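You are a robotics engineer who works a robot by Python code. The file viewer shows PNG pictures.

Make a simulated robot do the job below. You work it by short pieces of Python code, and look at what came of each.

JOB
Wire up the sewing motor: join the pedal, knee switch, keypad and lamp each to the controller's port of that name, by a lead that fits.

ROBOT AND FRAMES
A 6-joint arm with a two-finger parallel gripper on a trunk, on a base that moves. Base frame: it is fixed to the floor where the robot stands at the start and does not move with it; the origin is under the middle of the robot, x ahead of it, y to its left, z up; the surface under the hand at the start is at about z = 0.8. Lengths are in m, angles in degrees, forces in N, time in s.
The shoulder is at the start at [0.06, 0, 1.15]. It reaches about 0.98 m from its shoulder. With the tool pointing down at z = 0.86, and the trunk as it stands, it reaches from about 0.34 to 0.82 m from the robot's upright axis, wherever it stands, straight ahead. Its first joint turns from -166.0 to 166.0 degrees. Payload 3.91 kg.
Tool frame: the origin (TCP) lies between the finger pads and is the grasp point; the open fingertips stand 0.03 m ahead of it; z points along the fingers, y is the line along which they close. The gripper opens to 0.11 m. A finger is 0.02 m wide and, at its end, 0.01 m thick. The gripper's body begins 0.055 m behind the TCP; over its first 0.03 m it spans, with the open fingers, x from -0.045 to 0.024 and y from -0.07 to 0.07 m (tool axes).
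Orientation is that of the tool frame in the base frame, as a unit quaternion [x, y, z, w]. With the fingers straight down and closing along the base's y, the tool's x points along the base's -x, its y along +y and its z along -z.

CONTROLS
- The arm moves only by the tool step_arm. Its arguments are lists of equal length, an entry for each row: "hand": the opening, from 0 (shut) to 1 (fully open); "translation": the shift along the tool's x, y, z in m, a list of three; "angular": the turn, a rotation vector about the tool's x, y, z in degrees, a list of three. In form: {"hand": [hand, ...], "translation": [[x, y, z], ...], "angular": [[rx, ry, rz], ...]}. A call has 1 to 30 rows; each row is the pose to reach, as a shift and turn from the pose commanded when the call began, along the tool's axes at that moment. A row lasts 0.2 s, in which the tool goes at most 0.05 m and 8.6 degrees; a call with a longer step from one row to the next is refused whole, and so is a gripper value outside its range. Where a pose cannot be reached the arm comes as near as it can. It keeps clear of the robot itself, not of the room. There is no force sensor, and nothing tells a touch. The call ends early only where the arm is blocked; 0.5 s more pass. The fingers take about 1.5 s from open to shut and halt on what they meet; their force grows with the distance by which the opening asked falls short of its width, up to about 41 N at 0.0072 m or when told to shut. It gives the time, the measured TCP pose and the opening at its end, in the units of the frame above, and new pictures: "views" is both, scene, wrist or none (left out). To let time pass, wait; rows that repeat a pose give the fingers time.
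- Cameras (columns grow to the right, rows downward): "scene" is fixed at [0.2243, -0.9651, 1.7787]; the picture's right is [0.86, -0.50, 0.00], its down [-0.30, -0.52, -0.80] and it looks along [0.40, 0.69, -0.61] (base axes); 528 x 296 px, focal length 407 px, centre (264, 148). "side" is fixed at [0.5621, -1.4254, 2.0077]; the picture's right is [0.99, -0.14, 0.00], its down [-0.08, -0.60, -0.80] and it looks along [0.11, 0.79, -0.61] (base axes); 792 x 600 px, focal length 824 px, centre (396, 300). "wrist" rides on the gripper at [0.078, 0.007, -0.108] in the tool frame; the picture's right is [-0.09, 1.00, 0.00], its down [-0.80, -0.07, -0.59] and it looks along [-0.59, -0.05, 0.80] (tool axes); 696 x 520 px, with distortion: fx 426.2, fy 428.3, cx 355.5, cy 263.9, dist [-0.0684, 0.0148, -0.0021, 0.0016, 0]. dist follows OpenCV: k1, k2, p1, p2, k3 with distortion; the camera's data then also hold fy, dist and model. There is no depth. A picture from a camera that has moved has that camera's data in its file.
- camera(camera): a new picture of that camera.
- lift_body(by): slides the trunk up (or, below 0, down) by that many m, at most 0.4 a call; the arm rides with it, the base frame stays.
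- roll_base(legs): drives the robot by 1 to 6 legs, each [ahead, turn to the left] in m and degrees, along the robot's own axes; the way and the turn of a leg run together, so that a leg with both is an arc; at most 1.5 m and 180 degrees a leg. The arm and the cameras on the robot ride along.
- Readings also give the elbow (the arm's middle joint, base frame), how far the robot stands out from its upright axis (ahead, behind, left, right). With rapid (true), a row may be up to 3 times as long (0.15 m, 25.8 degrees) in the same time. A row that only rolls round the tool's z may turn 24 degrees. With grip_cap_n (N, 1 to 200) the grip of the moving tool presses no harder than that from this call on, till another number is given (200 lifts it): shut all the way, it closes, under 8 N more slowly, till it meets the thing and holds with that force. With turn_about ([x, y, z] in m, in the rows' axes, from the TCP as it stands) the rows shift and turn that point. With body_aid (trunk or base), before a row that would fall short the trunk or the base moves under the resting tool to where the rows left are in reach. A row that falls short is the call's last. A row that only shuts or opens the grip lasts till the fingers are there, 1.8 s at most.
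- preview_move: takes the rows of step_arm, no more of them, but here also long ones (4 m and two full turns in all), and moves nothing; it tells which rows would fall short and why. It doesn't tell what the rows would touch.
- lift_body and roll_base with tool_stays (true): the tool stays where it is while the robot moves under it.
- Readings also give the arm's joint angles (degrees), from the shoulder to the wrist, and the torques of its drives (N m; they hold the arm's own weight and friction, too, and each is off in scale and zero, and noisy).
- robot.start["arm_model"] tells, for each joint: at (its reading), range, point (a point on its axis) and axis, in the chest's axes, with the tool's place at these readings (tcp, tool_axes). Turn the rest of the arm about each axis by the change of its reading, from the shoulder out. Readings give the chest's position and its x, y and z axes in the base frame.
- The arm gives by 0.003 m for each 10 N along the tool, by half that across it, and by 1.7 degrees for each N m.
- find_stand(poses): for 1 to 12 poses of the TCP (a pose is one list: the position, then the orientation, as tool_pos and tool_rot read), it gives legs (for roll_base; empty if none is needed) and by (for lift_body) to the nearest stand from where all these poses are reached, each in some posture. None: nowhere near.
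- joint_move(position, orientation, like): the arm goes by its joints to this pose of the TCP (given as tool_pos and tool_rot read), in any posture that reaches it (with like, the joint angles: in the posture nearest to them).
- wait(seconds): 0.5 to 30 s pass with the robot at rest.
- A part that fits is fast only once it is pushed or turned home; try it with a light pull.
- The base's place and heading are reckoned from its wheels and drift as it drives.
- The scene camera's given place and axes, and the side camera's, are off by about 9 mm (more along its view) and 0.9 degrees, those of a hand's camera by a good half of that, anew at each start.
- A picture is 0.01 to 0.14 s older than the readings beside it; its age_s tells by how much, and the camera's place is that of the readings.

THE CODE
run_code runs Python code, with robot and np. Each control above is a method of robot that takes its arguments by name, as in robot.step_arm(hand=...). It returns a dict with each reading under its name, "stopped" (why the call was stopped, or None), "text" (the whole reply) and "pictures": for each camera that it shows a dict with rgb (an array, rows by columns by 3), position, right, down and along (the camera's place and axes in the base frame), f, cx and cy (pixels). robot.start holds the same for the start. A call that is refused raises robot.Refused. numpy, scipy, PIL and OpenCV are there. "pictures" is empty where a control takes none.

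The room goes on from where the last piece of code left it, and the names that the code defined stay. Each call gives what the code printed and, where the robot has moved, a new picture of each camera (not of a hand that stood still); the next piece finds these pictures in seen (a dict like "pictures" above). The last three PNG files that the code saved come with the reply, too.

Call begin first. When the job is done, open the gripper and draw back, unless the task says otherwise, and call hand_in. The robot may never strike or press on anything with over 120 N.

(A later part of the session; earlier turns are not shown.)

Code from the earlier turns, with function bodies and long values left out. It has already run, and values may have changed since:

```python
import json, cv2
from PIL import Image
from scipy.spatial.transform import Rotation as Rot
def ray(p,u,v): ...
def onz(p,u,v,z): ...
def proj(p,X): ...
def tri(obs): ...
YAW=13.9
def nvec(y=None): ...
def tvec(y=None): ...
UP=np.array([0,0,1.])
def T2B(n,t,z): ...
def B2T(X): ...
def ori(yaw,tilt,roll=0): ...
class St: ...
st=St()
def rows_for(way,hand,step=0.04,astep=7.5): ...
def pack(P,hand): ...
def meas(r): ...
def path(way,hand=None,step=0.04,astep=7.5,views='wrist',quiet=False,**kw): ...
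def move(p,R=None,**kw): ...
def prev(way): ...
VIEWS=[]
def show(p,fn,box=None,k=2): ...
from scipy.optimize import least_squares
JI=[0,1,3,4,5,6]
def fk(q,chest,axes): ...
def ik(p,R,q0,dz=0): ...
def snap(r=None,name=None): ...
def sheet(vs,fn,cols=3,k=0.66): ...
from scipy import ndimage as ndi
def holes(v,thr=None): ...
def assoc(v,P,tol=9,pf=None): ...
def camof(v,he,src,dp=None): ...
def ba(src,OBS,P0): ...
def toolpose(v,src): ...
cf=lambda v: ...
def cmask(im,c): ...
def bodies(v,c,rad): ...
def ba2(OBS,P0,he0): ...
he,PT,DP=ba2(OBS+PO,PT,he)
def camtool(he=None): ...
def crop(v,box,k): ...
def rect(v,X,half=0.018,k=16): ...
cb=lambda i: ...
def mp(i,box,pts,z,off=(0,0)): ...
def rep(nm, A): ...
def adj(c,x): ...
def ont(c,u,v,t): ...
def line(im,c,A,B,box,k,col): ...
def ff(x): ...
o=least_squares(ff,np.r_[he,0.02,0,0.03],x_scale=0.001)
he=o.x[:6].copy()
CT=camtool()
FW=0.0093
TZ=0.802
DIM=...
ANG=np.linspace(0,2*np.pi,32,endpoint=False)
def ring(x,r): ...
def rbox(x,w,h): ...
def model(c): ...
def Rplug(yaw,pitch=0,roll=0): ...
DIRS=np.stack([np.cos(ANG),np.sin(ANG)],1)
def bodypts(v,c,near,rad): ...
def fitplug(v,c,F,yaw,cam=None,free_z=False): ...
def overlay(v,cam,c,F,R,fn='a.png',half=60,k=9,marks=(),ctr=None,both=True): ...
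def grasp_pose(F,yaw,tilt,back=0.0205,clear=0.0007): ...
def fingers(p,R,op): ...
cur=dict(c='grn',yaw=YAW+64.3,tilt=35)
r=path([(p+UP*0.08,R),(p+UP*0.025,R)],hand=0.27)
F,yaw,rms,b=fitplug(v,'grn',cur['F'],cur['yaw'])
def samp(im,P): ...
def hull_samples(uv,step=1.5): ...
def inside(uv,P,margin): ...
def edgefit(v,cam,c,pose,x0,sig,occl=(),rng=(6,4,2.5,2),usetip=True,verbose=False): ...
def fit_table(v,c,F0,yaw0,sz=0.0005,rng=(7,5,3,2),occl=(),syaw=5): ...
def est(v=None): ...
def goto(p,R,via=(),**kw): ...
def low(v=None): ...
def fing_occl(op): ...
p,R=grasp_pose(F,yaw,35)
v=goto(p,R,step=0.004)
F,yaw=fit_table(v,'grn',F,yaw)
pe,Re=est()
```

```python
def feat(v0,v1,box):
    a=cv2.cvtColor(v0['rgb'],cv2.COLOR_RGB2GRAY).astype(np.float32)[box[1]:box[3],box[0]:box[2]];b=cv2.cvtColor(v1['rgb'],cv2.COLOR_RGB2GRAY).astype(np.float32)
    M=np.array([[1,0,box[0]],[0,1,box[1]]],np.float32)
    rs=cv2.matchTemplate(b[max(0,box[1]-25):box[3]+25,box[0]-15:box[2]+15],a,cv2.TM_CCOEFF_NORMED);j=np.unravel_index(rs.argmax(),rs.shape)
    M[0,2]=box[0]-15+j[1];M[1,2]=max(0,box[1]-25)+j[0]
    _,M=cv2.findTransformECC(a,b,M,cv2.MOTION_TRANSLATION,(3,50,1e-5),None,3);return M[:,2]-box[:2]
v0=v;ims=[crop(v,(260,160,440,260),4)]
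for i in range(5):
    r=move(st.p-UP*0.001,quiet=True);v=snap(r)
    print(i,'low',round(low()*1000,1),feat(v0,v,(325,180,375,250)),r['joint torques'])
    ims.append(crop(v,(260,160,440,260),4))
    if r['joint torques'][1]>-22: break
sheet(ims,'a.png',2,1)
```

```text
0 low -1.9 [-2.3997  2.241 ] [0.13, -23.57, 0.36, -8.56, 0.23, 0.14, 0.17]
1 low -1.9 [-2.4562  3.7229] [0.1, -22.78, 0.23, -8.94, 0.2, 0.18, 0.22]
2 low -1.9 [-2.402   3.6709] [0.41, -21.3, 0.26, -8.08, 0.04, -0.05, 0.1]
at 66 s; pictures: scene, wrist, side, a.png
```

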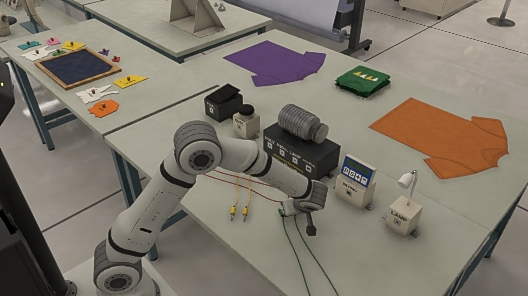

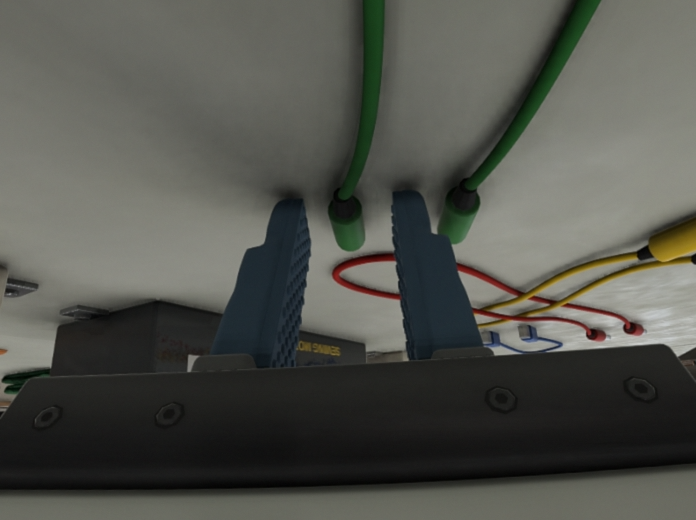

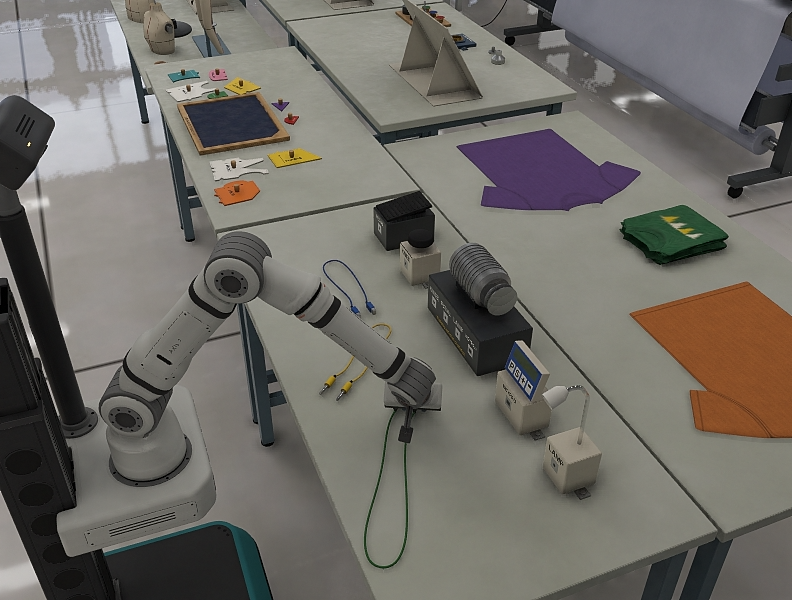

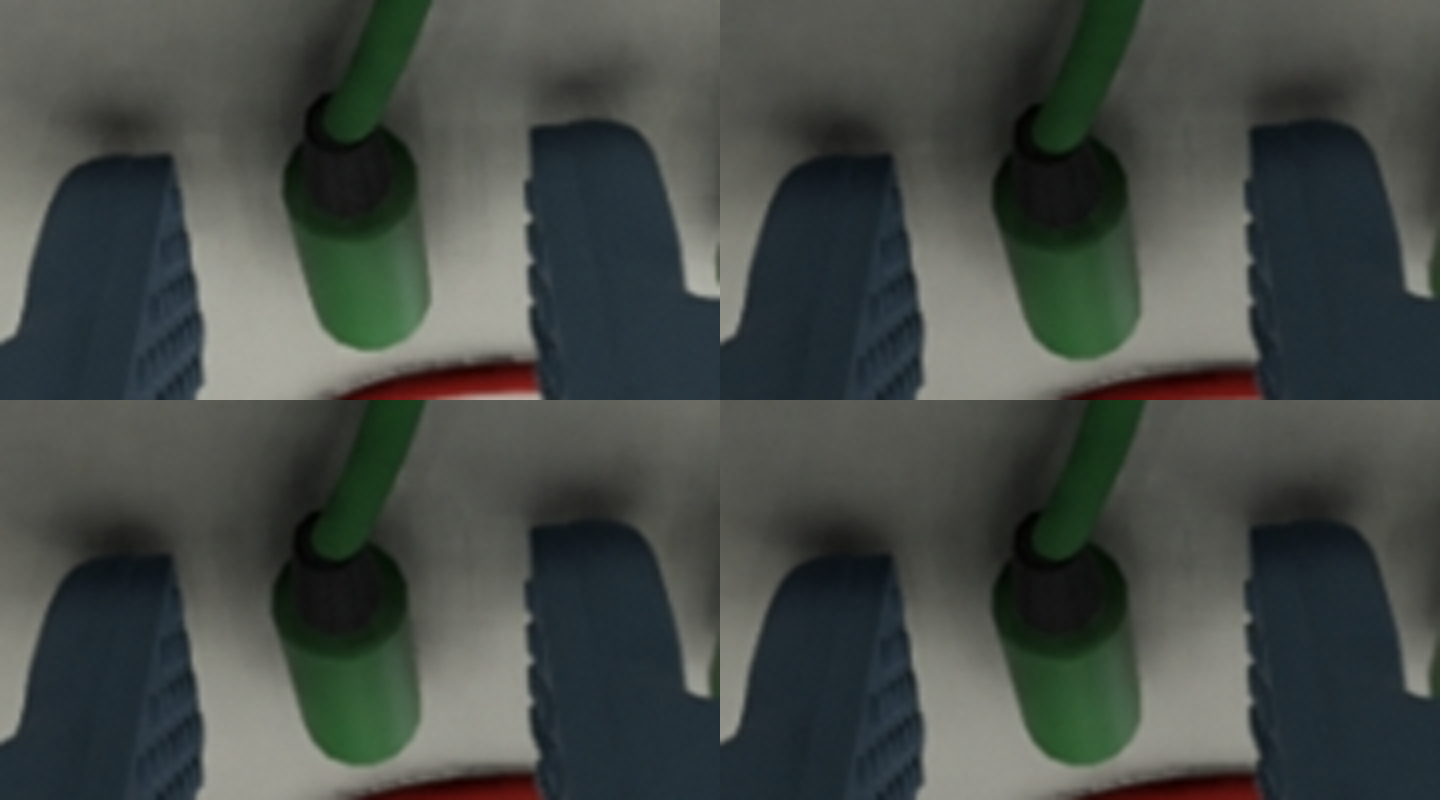

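```python
TZ=0.800; DIM['grn']['r']=0.0057
def zc(c): d=DIM[c]; return TZ+(d['r'] if 'r' in d else d['h']/2)
F[2]=zc('grn'); F=F+nvec(yaw)*0.003
F,yaw=fit_table(v,'grn',F,yaw,sz=0.0001)
pe,Re=est();L=pe+Re@[FW,0,0.03];print('L behind front',(F-L)@nvec(yaw)*1000,'lat',(F-L)@tvec(yaw)*1000)
d=(F-L)-nvec(yaw)*0.0195;d[2]=0
r=path([(st.p+UP*0.004,st.R),(st.p+UP*0.004+d,st.R),(st.p+UP*0.0015+d,st.R)],step=0.003);v=snap(r)
print(low(),r['joint torques'])
F,yaw=fit_table(v,'grn',F,yaw,sz=0.0001)
pe,Re=est();L=pe+Re@[FW,0,0.03];print('L behind front',(F-L)@nvec(yaw)*1000,'lat',(F-L)@tvec(yaw)*1000)
show(v,'a.png',(260,160,440,280),6)
```

```text
fit: d mm [-0.1301 -0.0661  0.0233] yaw rel 63.4 med res 0.18 n 78 F [ 0.7083 -0.3645  0.8057]
L behind front 24.173260561423987 lat -1.0457830169514393
at [ 0.695  -0.3917  0.8296] err mm [-1.4299 -0.6716  1.5012] deg [-0.23 -0.2   0.18] open 0.0291 q [26.3, 30.9, 0.0, 102.5, 43.5, 55.9, -118.8]
0.0006480573083222918 [0.32, -23.76, 0.25, -8.46, 0.3, 0.1, 0.12]
fit: d mm [ 0.0747 -0.7062  0.0158] yaw rel 63.5 med res 0.15 n 79 F [ 0.7084 -0.3652  0.8057]
L behind front 20.522173464382547 lat 0.02922100395598686
at 67 s; pictures: scene, wrist, side, a.png
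```

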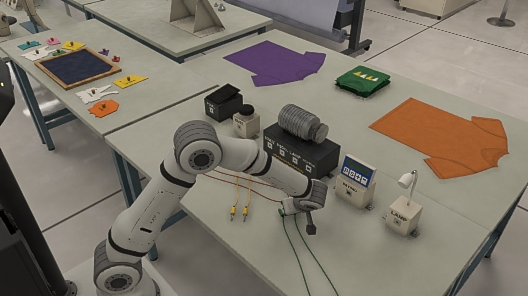

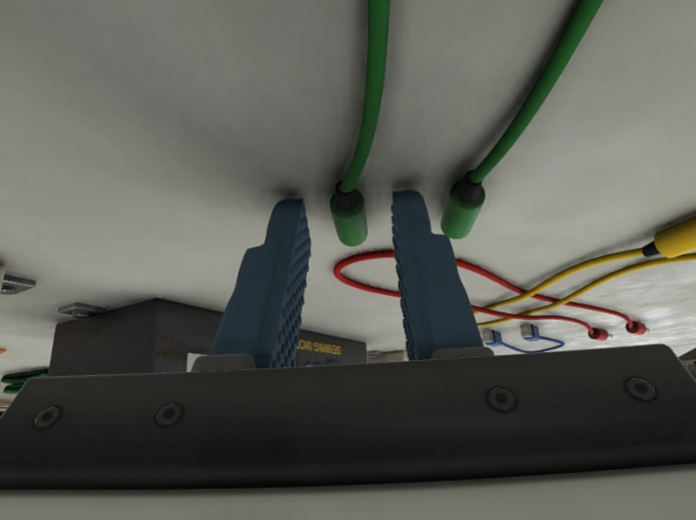

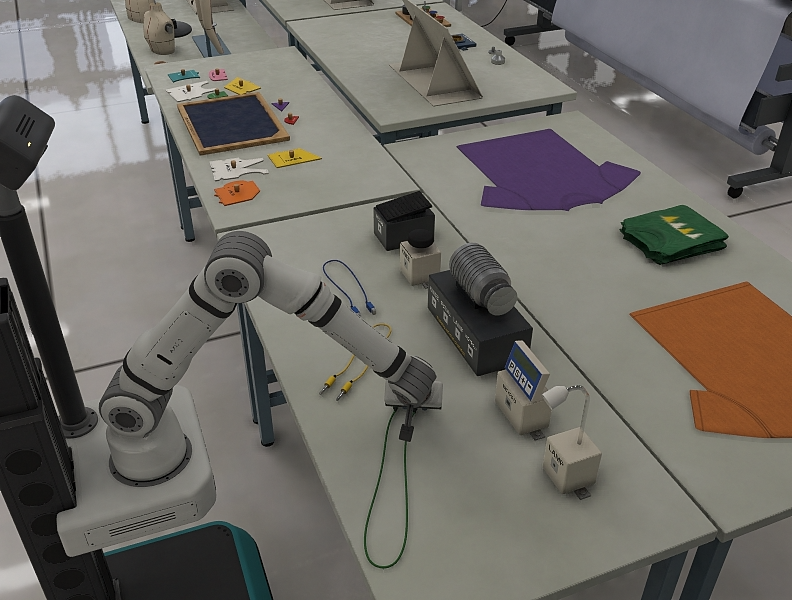

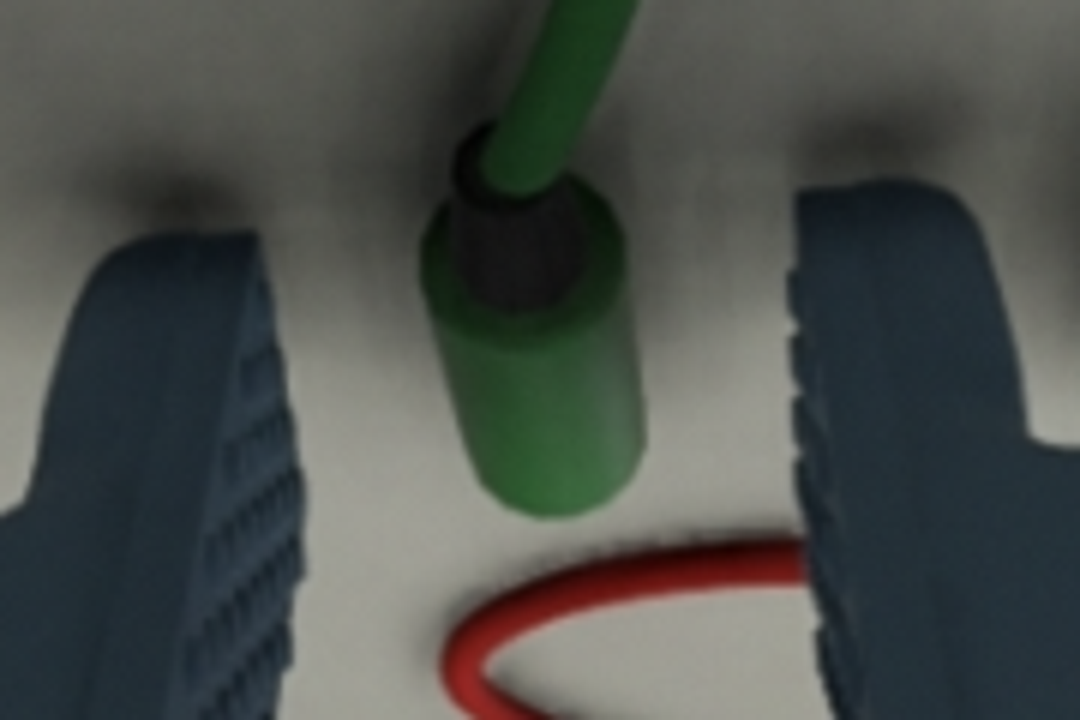

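```python
def grip(h,n=1,**kw):
    r=robot.step_arm(hand=[float(h)]*n,translation=[[0,0,0]]*n,angular=[[0,0,0]]*n,views='wrist',**kw);st.hand=h;st.last=r;print('opening',r['opening'],r['stopped']);return snap(r)
def fit_hand(v,c,Ft,Rt,sig=(0.002,0.001,0.0005,1.5,0.7),rng=(5,3,2),roll=0):
    pose=lambda x:(Ft+Rt@x[:3],Rt@Rplug(x[3],x[4]))
    x,e,n=edgefit(v,CT,c,pose,np.zeros(5),sig,occl=fing_occl(v['open']),rng=rng)
    print('in hand: d mm',x[:3]*1000,'yaw,pitch',x[3:].round(1),'res',round(e,2),'n',n);return pose(x)
r=move(st.p-UP*0.0007,quiet=True);v=snap(r);print(r['joint torques'],low())
F,yaw=fit_table(v,'grn',F,yaw,sz=0.0001)
pe,Re=est();Ft=Re.T@(F-pe);Rt=Re.T@Rplug(yaw);print(Ft*1000)
va=grip(0,grip_cap_n=25);va=grip(0,3,grip_cap_n=200)
r=move(st.p+UP*0.03,step=0.01);v=snap(r)
Ft2,Rt2=fit_hand(v,'grn',Ft,Rt)
a=overlay(va,CT,'grn',Ft,Rt,None,k=6);b=overlay(v,CT,'grn',Ft2,Rt2,None,k=6);sheet([a,b],'a.png',1,1)
```

```text
[-0.07, -22.87, 0.27, -8.97, 0.24, 0.15, 0.24] 0.000549007566281734
fit: d mm [0.8778 0.9382 0.0618] yaw rel 63.5 med res 0.3 n 78 F [ 0.7093 -0.3642  0.8058]
[-11.6269  -0.2869  38.1323]
opening 0.0105 None
opening 0.0107 None
at [ 0.6959 -0.3912  0.8592] err mm [-0.5822 -0.1603  1.8012] deg [-0.41 -0.2   0.26] open 0.0107 q [26.3, 28.5, 0.0, 101.2, 41.9, 58.7, -115.7]
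in hand: d mm [0.3185 0.3222 0.1503] yaw,pitch [-0.5  0.1] res 0.11 n 16
at 71 s; pictures: scene, wrist, side, a.png
```

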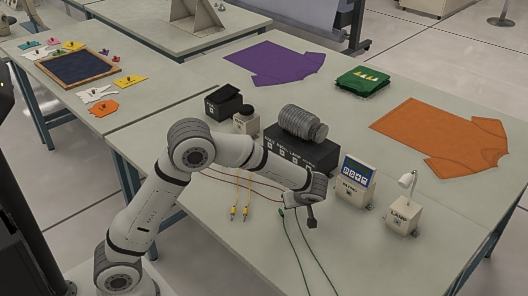

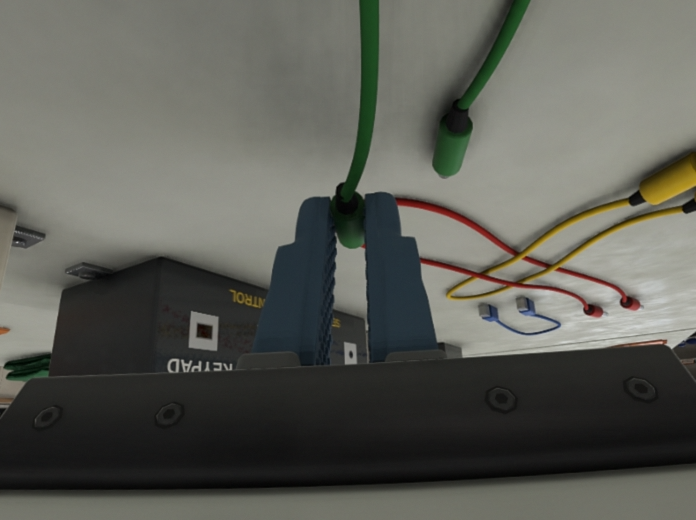

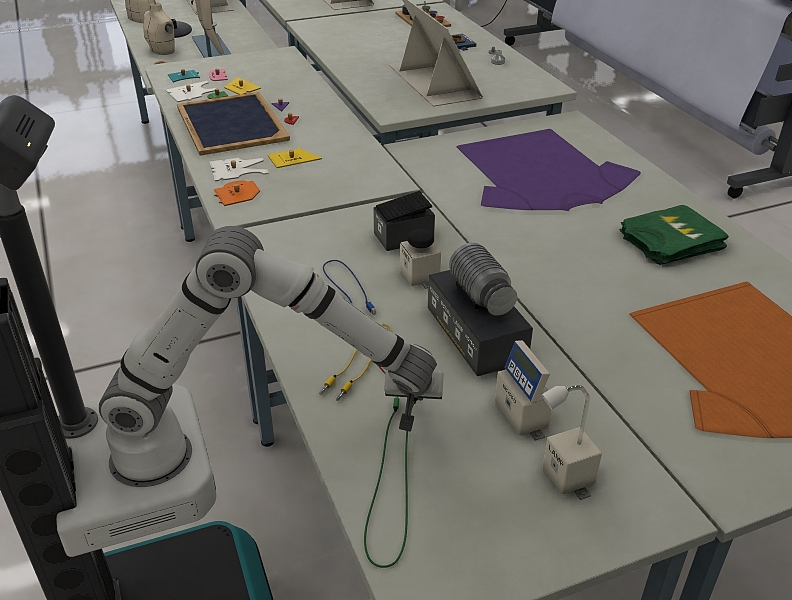

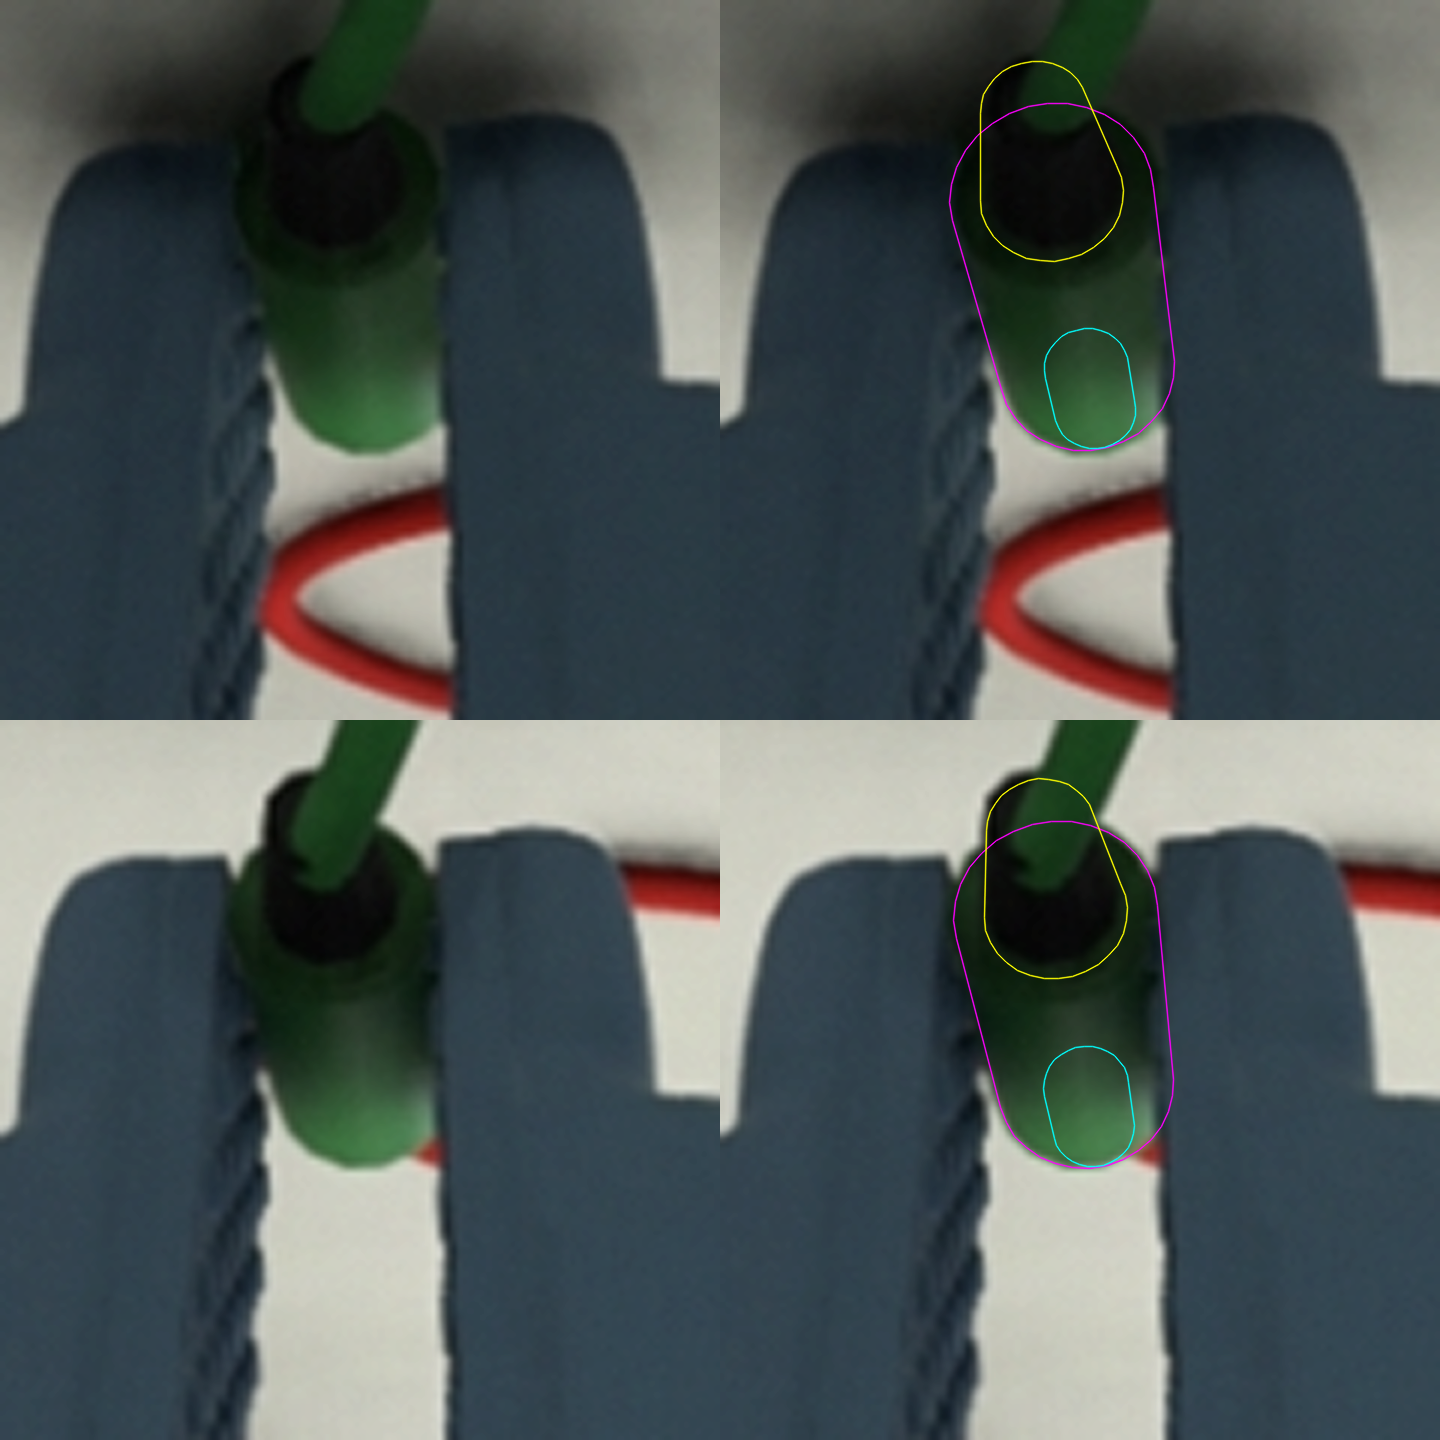

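```python
YAW=14.05
HOLE={'LAMP':0.00335,'cLAMP':0.00335,'KNEE':0.0038,'cKNEE':0.0038,'PEDAL':0.0038,'cPEDAL':0.0038,'KEY':(0.0132,0.0094),'cKEY':(0.0132,0.0094)}
def portshapes(name):
    h=HOLE[name];return [rbox(0,0.024,0.024),rbox(0,*h) if isinstance(h,tuple) else ring(0,h)]
def fit_port(v,name,P0,occl=(),sn=0.0012,rng=(7,4,2.5),cam=None):
    cam=cam or camof(v,he,'avg');Rp=Rplug(YAW)
    im=ndi.gaussian_filter(v['rgb'].astype(float),(0.6,0.6,0));x=np.zeros(3);sig=np.array([sn,0.006,0.006])
    for w in rng:
        items=[]
        for M in portshapes(name):
            uv=proj(cam,P0+Rp@x+M@Rp.T);Hs=hull_samples(uv,1.0);a=Hs[:,0].astype(int);b=Hs[:,1].astype(int);t=Hs[:,2:3];N=Hs[:,3:]
            X=M[a]*(1-t)+M[b]*t;P=proj(cam,P0+Rp@x+X@Rp.T);ok=np.ones(len(P),bool)
            for o_ in occl: ok&=~inside(o_,P,2.0)
            X,P,N=X[ok],P[ok],N[ok]
            if not len(X): continue
            ds=np.arange(-w-.5,w+.51,0.25);SP=P[:,None]+N[:,None]*ds[None,:,None];V=samp(im,SP)
            G=np.linalg.norm(V[:,4:]-V[:,:-4],axis=2);dd=ds[2:-2]
            for o_ in occl: G=G*~inside(o_,SP[:,2:-2].reshape(-1,2),1.5).reshape(G.shape)
            j=G.argmax(1);g=G.max(1)
            wgt=np.clip(G-0.7*g[:,None],0,None)*(np.abs(dd[None]-dd[j][:,None])<1.3)+1e-9;d=(wgt*dd).sum(1)/wgt.sum(1)
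            good=(g>6)&(j>0)&(j<len(dd)-1)
            items.append((X[good],(P+N*d[:,None])[good],N[good]))
        X,Q,N=[np.vstack(z) for z in zip(*items)]
        f=lambda y:np.r_[((proj(cam,P0+Rp@(y*sig)+X@Rp.T)-Q)*N).sum(1)/0.6,y*5]
        o=least_squares(f,x/sig,loss='cauchy',f_scale=1.5);x=o.x*sig
    return P0+Rp@x,np.median(np.abs(o.fun[:len(X)]))*0.6,len(X)
H=St()
def tool_for(Ptip,yaw=None,pitch=0):
    R=Rplug(YAW if yaw is None else yaw,pitch)@H.Rt.T
    return Ptip-R@(H.Ft+H.Rt[:,0]*DIM[H.c]['tip']),R
def hand_occl(v):
    b,t,o=model(H.c);return fing_occl(v['open']+0.001)+[proj(CT,H.Ft+m@H.Rt.T) for m in(b,t)]
def look_port(v,fn='a.png',fit=True,rng=(7,4,2.5)):
    pe,Re=est(v);cam=camof(v,he,'avg')
    if fit: Pp,e,n=fit_port(v,H.port,H.P,hand_occl(v),rng=rng)
    else: Pp,e,n=H.P,0,0
    tip=pe+Re@(H.Ft+H.Rt[:,0]*DIM[H.c]['tip']);d=Rplug(YAW).T@(Pp-tip);Rw=Re@H.Rt
    ang=Rot.from_matrix(Rplug(YAW).T@Rw).as_euler('ZYX',degrees=True)
    print('port',B2T(Pp),'res',round(e,2),n,'| port-tip (ahead,left,up) mm',(d*1000).round(2),'ang',ang.round(1),'tq',st.last['joint torques'])
    overlay(v,cam,H.c,pe+Re@H.Ft,Rw,fn,k=6,marks=[Pp+M@Rplug(YAW).T for M in portshapes(H.port)],ctr=(351,240))
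    return Pp,d
H.c='grn';H.Ft,H.Rt=Ft2,Rt2;H.port='LAMP';H.P=PT['LAMP'].copy()
# square the plug's yaw to the pads
H.Rt=ori(0,0).T@Rplug(0) if False else Rt2
print(Rt2)
p,R=tool_for(H.P-nvec()*0.03)
pm,Rm=tool_for(T2B(0.74,-0.55,0.875),YAW+25);pn,Rn=tool_for(H.P-nvec()*0.08+UP*0.01)
r=path([(pm,Rm),(pn,Rn),(p,R)],step=0.02,astep=4);v=snap(r)
Pp,d=look_port(v)
```

```text
[[-0.8227 -0.0054 -0.5685]
 [-0.0059  1.     -0.001 ]
 [ 0.5684  0.0026 -0.8227]]
at [ 0.7913 -0.6547  0.872 ] err mm [-2.6431  1.04    2.2594] deg [-0.35 -0.37 -0.2 ] open 0.0107 q [37.6, 42.4, 0.0, 74.1, 33.6, 39.8, -60.7]
port [ 0.865  -0.6556  0.8454] res 0.15 62 | port-tip (ahead,left,up) mm [32.4  -1.03 -2.06] ang [-0.2 -0.3 -0.4] tq [0.37, -30.16, 0.31, -10.81, 0.24, -0.46, 0.12]
at 75 s; pictures: scene, wrist, side, a.png
```

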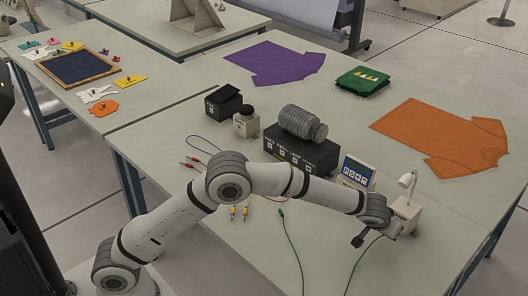

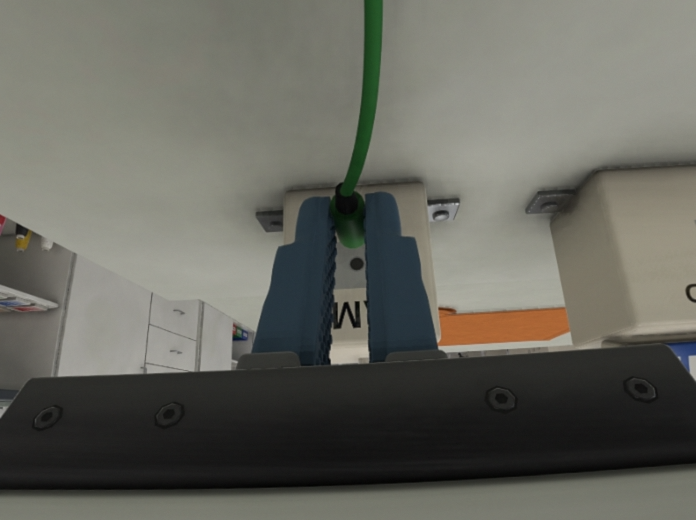

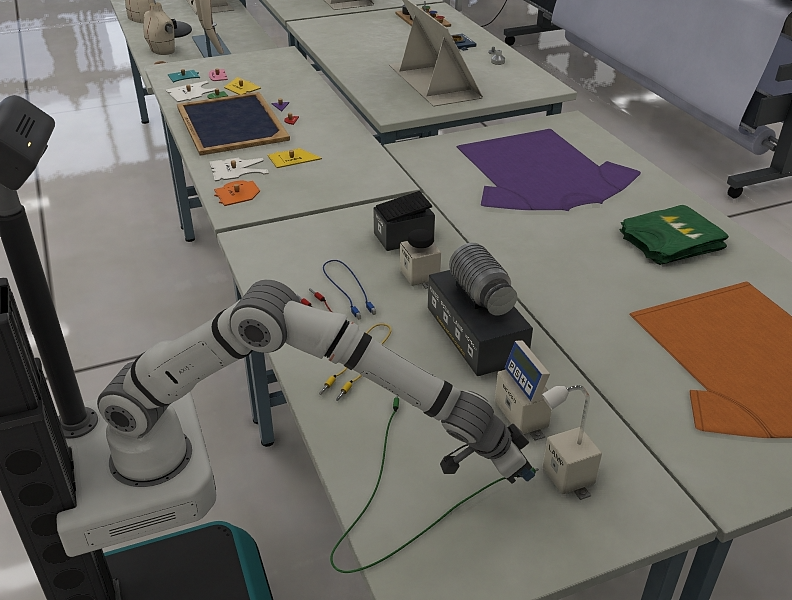

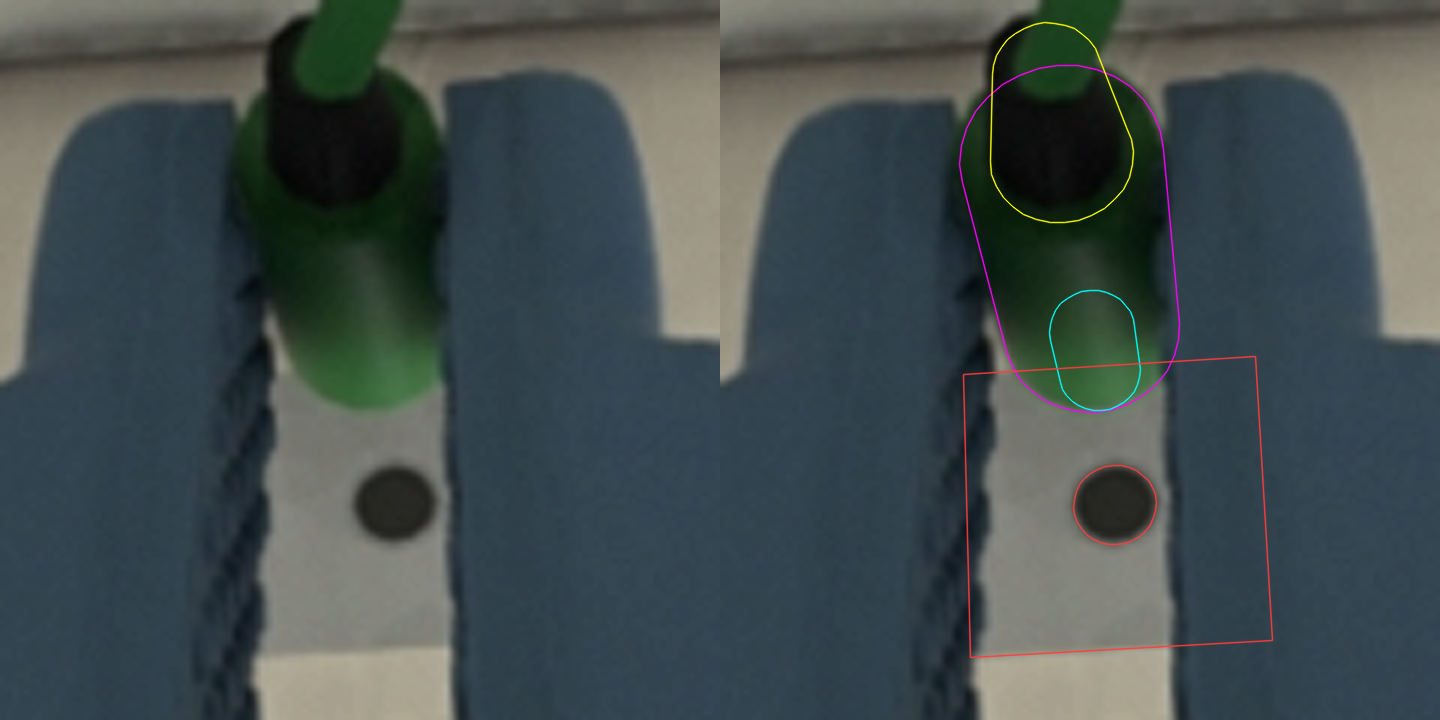

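```python
def shift(d,step=0.004,**kw):
    r=move(st.p+Rplug(YAW)@np.array(d,float),step=step,quiet=True,**kw);return snap(r)
v=shift(d-[0.014,0,0]);Pp,d=look_port(v,'a.png')
v=shift(d-[0.004,0,0]);Pp,d=look_port(v,'b.png')
```

```text
port [ 0.865  -0.6557  0.8461] res 0.13 43 | port-tip (ahead,left,up) mm [13.28  2.66 -1.  ] ang [-0.2 -0.3 -0.3] tq [0.06, -30.83, 0.25, -11.04, 0.12, -0.42, 0.2]
port [ 0.8649 -0.6563  0.845 ] res 0.27 51 | port-tip (ahead,left,up) mm [ 3.75 -1.31 -0.47] ang [-0.2 -0.3 -0.4] tq [0.39, -30.92, 0.25, -11.53, 0.27, -0.36, 0.12]
at 78 s; pictures: scene, wrist, side, a.png, b.png
```

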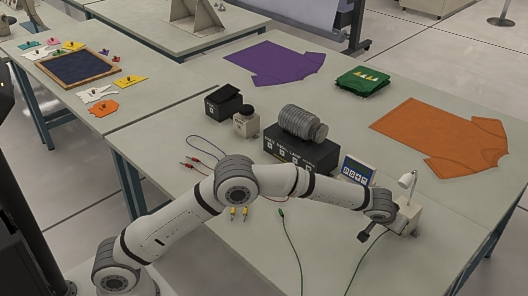

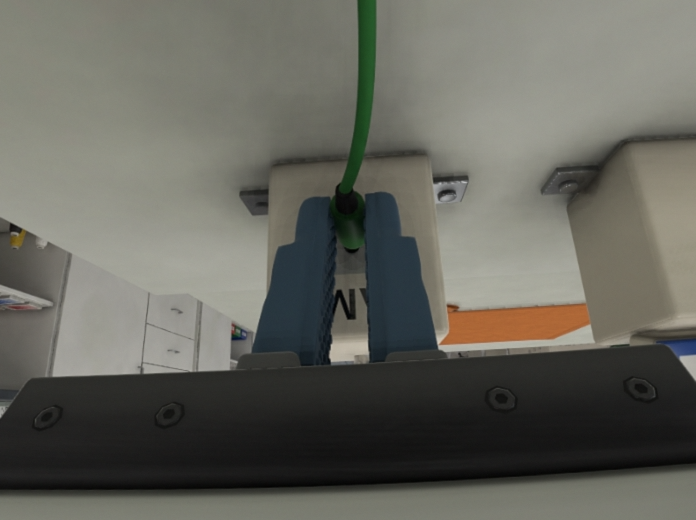

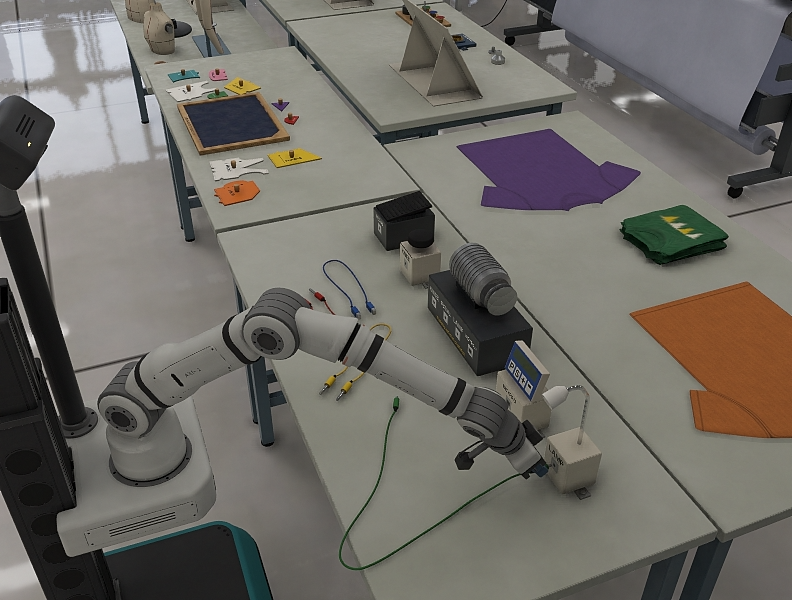

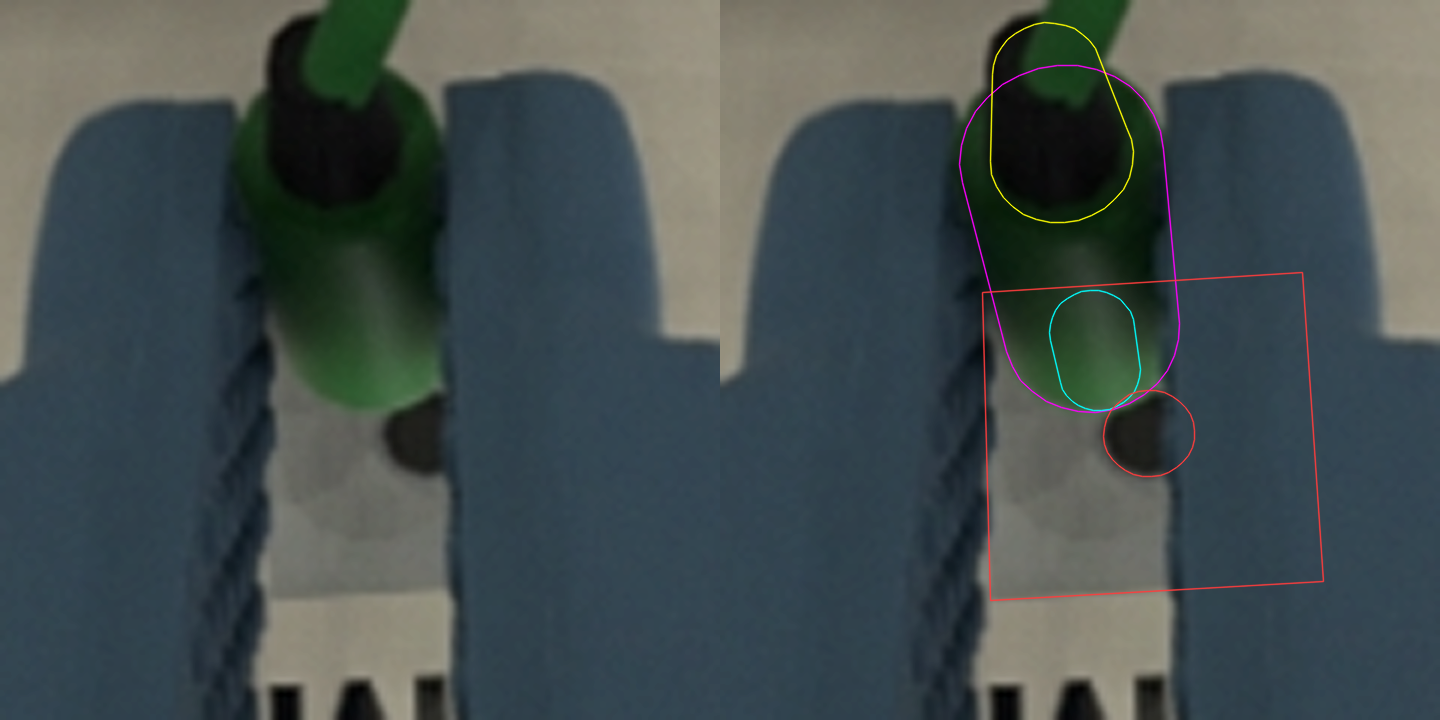

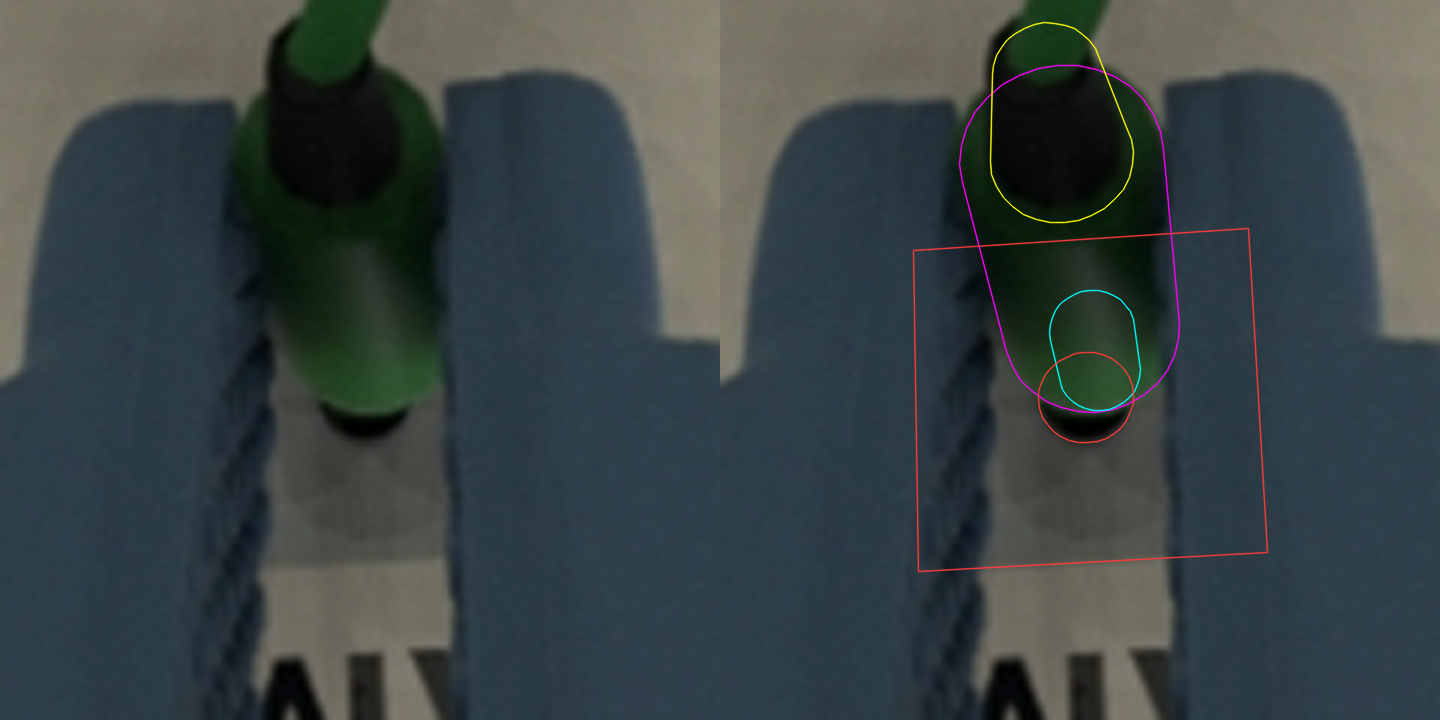

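```python
v=shift([0.0015,-0.0011,-0.0006]);Pp,d=look_port(v,'a.png');print(B2T(est()[0]-st.p)*1000,v['q'])
r=robot.wait(seconds=1.0);st.last=r;v=snap();Pp,d=look_port(v,'b.png');print(B2T(est()[0]-st.p)*1000,v['q'])
for u in VIEWS[-5:]: print(B2T(toolpose(u,'meas')[0]-u['cp'])*1000,B2T(toolpose(u,'pic')[0]-u['cp'])*1000,u['q'],u['chest'],u['age_s'])
```

```text
port [ 0.8649 -0.6562  0.8456] res 0.27 51 | port-tip (ahead,left,up) mm [ 1.82 -1.14  0.33] ang [-0.2 -0.2 -0.4] tq [-0.06, -30.82, 0.32, -11.63, 0.11, -0.38, 0.23]
[-1.2061  0.0255  3.6173] [36.0, 46.4, 0.0, 67.1, 31.0, 41.6, -56.3]
port [ 0.8649 -0.6559  0.8456] res 0.31 51 | port-tip (ahead,left,up) mm [ 1.86 -0.9   0.2 ] ang [-0.2 -0.3 -0.4] tq [0.11, -31.14, 0.26, -11.29, 0.16, -0.45, 0.19]
[-1.2704  0.131   3.6944] [36.0, 46.4, 0.0, 67.1, 31.0, 41.6, -56.3]
[-2.6431  1.04    2.2594] [-2.385   1.167   1.9573] [37.6, 42.4, 0.0, 74.1, 33.6, 39.8, -60.7] [0.1664, -0.2177, 0.9022] 0.115
[-1.4643 -1.6888  3.1152] [-2.1541 -1.8851  4.4798] [36.8, 45.2, 0.0, 69.1, 31.8, 41.4, -57.8] [0.1666, -0.2177, 0.9021] 0.109
[-2.1166 -0.7405  2.6116] [-1.1959 -1.2054  3.861 ] [36.0, 46.1, 0.0, 67.5, 31.1, 41.6, -56.5] [0.1666, -0.2178, 0.9021] 0.105
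[-1.3618 -0.5121  4.0116] [-1.0504  0.5632  3.2231] [36.0, 46.4, 0.0, 67.1, 31.0, 41.6, -56.3] [0.1666, -0.2177, 0.9021] 0.103
[-1.4349 -0.3911  4.1116] [-1.1058  0.653   3.2772] [36.0, 46.4, 0.0, 67.1, 31.0, 41.6, -56.3] [0.1665, -0.2177, 0.9021] 0.099
at 79 s; pictures: scene, wrist, side, a.png, b.png
```

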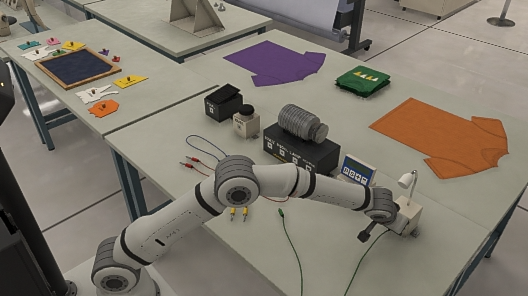

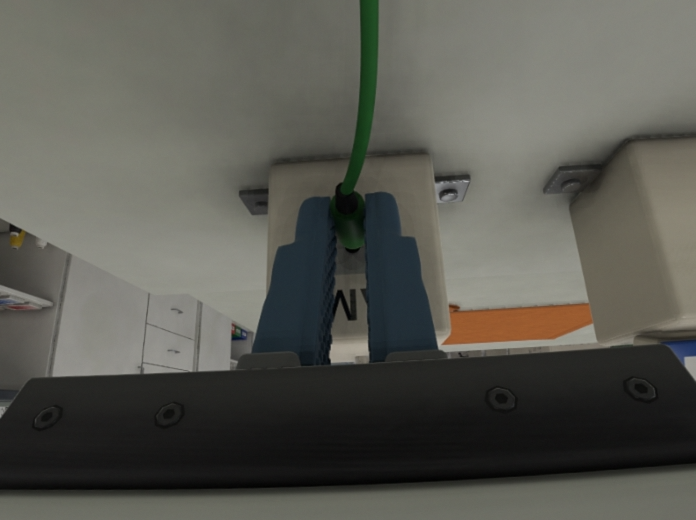

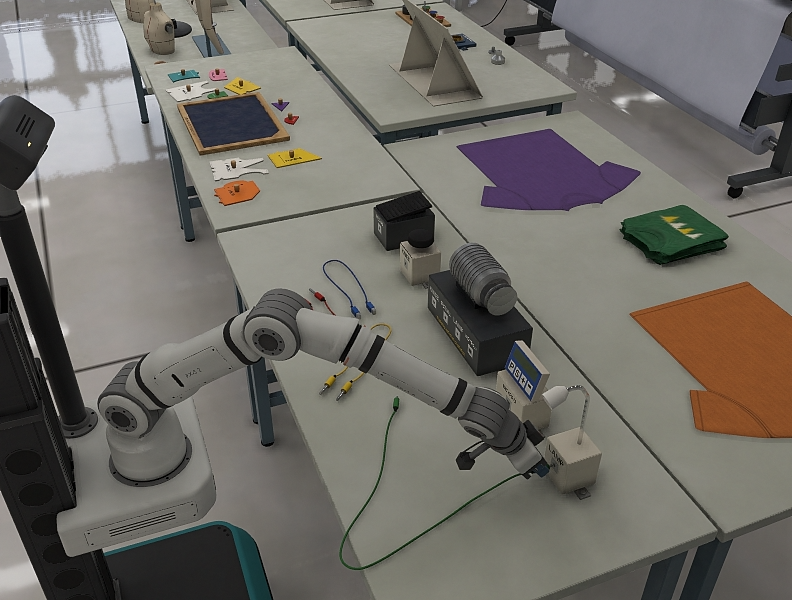

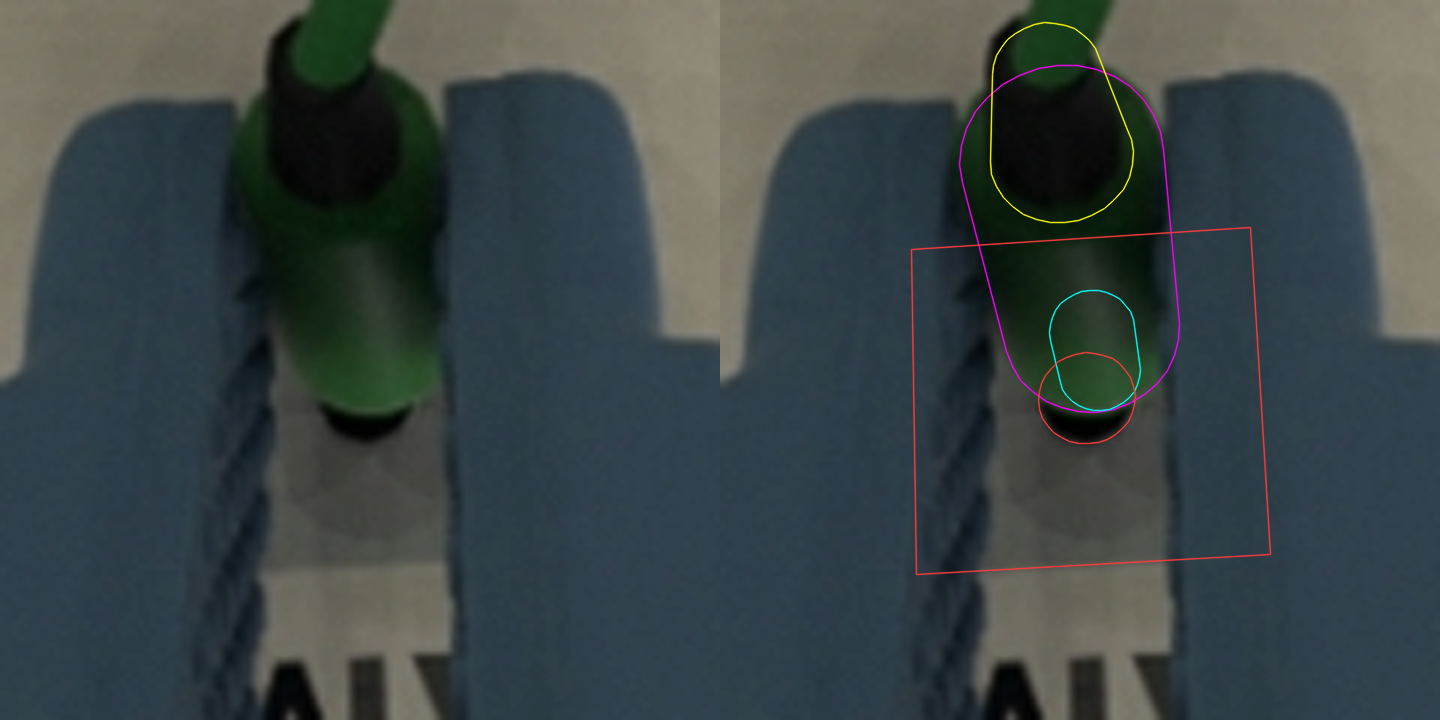

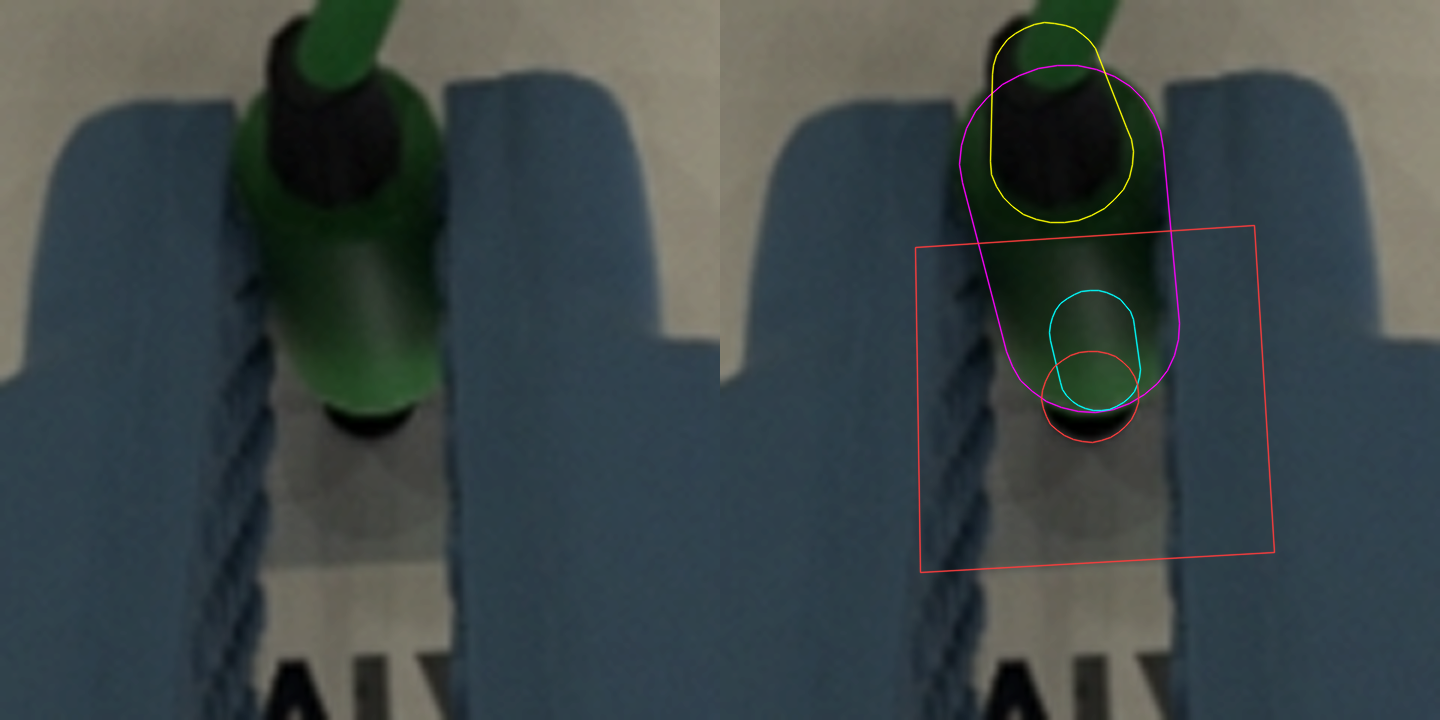

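```python
def jac(q):
    ch=np.array(st.last['chest position']);ax=st.last['chest axes'];p0,R0=fk(q,ch,ax);J=[]
    for i in JI:
        q2=np.array(q,float);q2[i]+=0.01;p1,R1=fk(q2,ch,ax)
        J.append(np.r_[(p1+R1@H.Ft)-(p0+R0@H.Ft),Rot.from_matrix(R1@R0.T).as_rotvec()]/np.radians(0.01))
    return np.array(J)
def tq(n=4):
    return np.array(st.last['joint torques'])
def force():
    J=jac(st.last['joint angles'])[:,:3];dt=(np.array(st.last['joint torques'])-H.tq0)[JI]
    w=np.array([1,0.7,1,1,1,1.]);return Rplug(YAW).T@np.linalg.lstsq(J*w[:,None],dt*w,rcond=None)[0]
def gap(v=None):
    pe,Re=est(v);tip=pe+Re@(H.Ft+H.Rt[:,0]*DIM[H.c]['tip']);return Rplug(YAW).T@(H.P-tip)
def push(steps,fmax=15,lat=(0,0)):
    ims=[]
    for i,s_ in enumerate(steps):
        v=shift([s_,*(lat if i==0 else (0,0))],step=0.002);f=force()
        print('cmd in',round((st.p-H.p0)@nvec()*1000,1),'gap',(gap()*1000).round(1),'force(ahead,left,up)',f.round(1),'open',v['open'])
        ims.append(np.clip(crop(v,(250,140,450,340),2.3)*1.3,0,255).astype(np.uint8))
        if abs(f[0])>fmax: break
    sheet(ims,'a.png',3,1);return v
H.tq0=tq();H.p0=st.p.copy();H.P=Pp.copy()
v=push([0.003,0.003,0.003,0.002,0.002],lat=(-0.0004,-0.0002),fmax=10)
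```

```text
cmd in 3.0 gap [-1.4  0.8 -0.7] force(ahead,left,up) [-0.5  2.4  0.8] open 0.0107
cmd in 6.0 gap [-2.7  0.2  0.1] force(ahead,left,up) [1.  3.2 0.3] open 0.0107
cmd in 9.0 gap [-4.8  0.2  0.4] force(ahead,left,up) [7.1 0.1 0.9] open 0.0107
cmd in 11.0 gap [-5.7 -0.6 -0. ] force(ahead,left,up) [ 9.  -1.5  1.1] open 0.0107
cmd in 13.0 gap [-6.7  0.6  0.8] force(ahead,left,up) [11.5 -1.1  2.6] open 0.0107
at 82 s; pictures: scene, wrist, side, a.png
```

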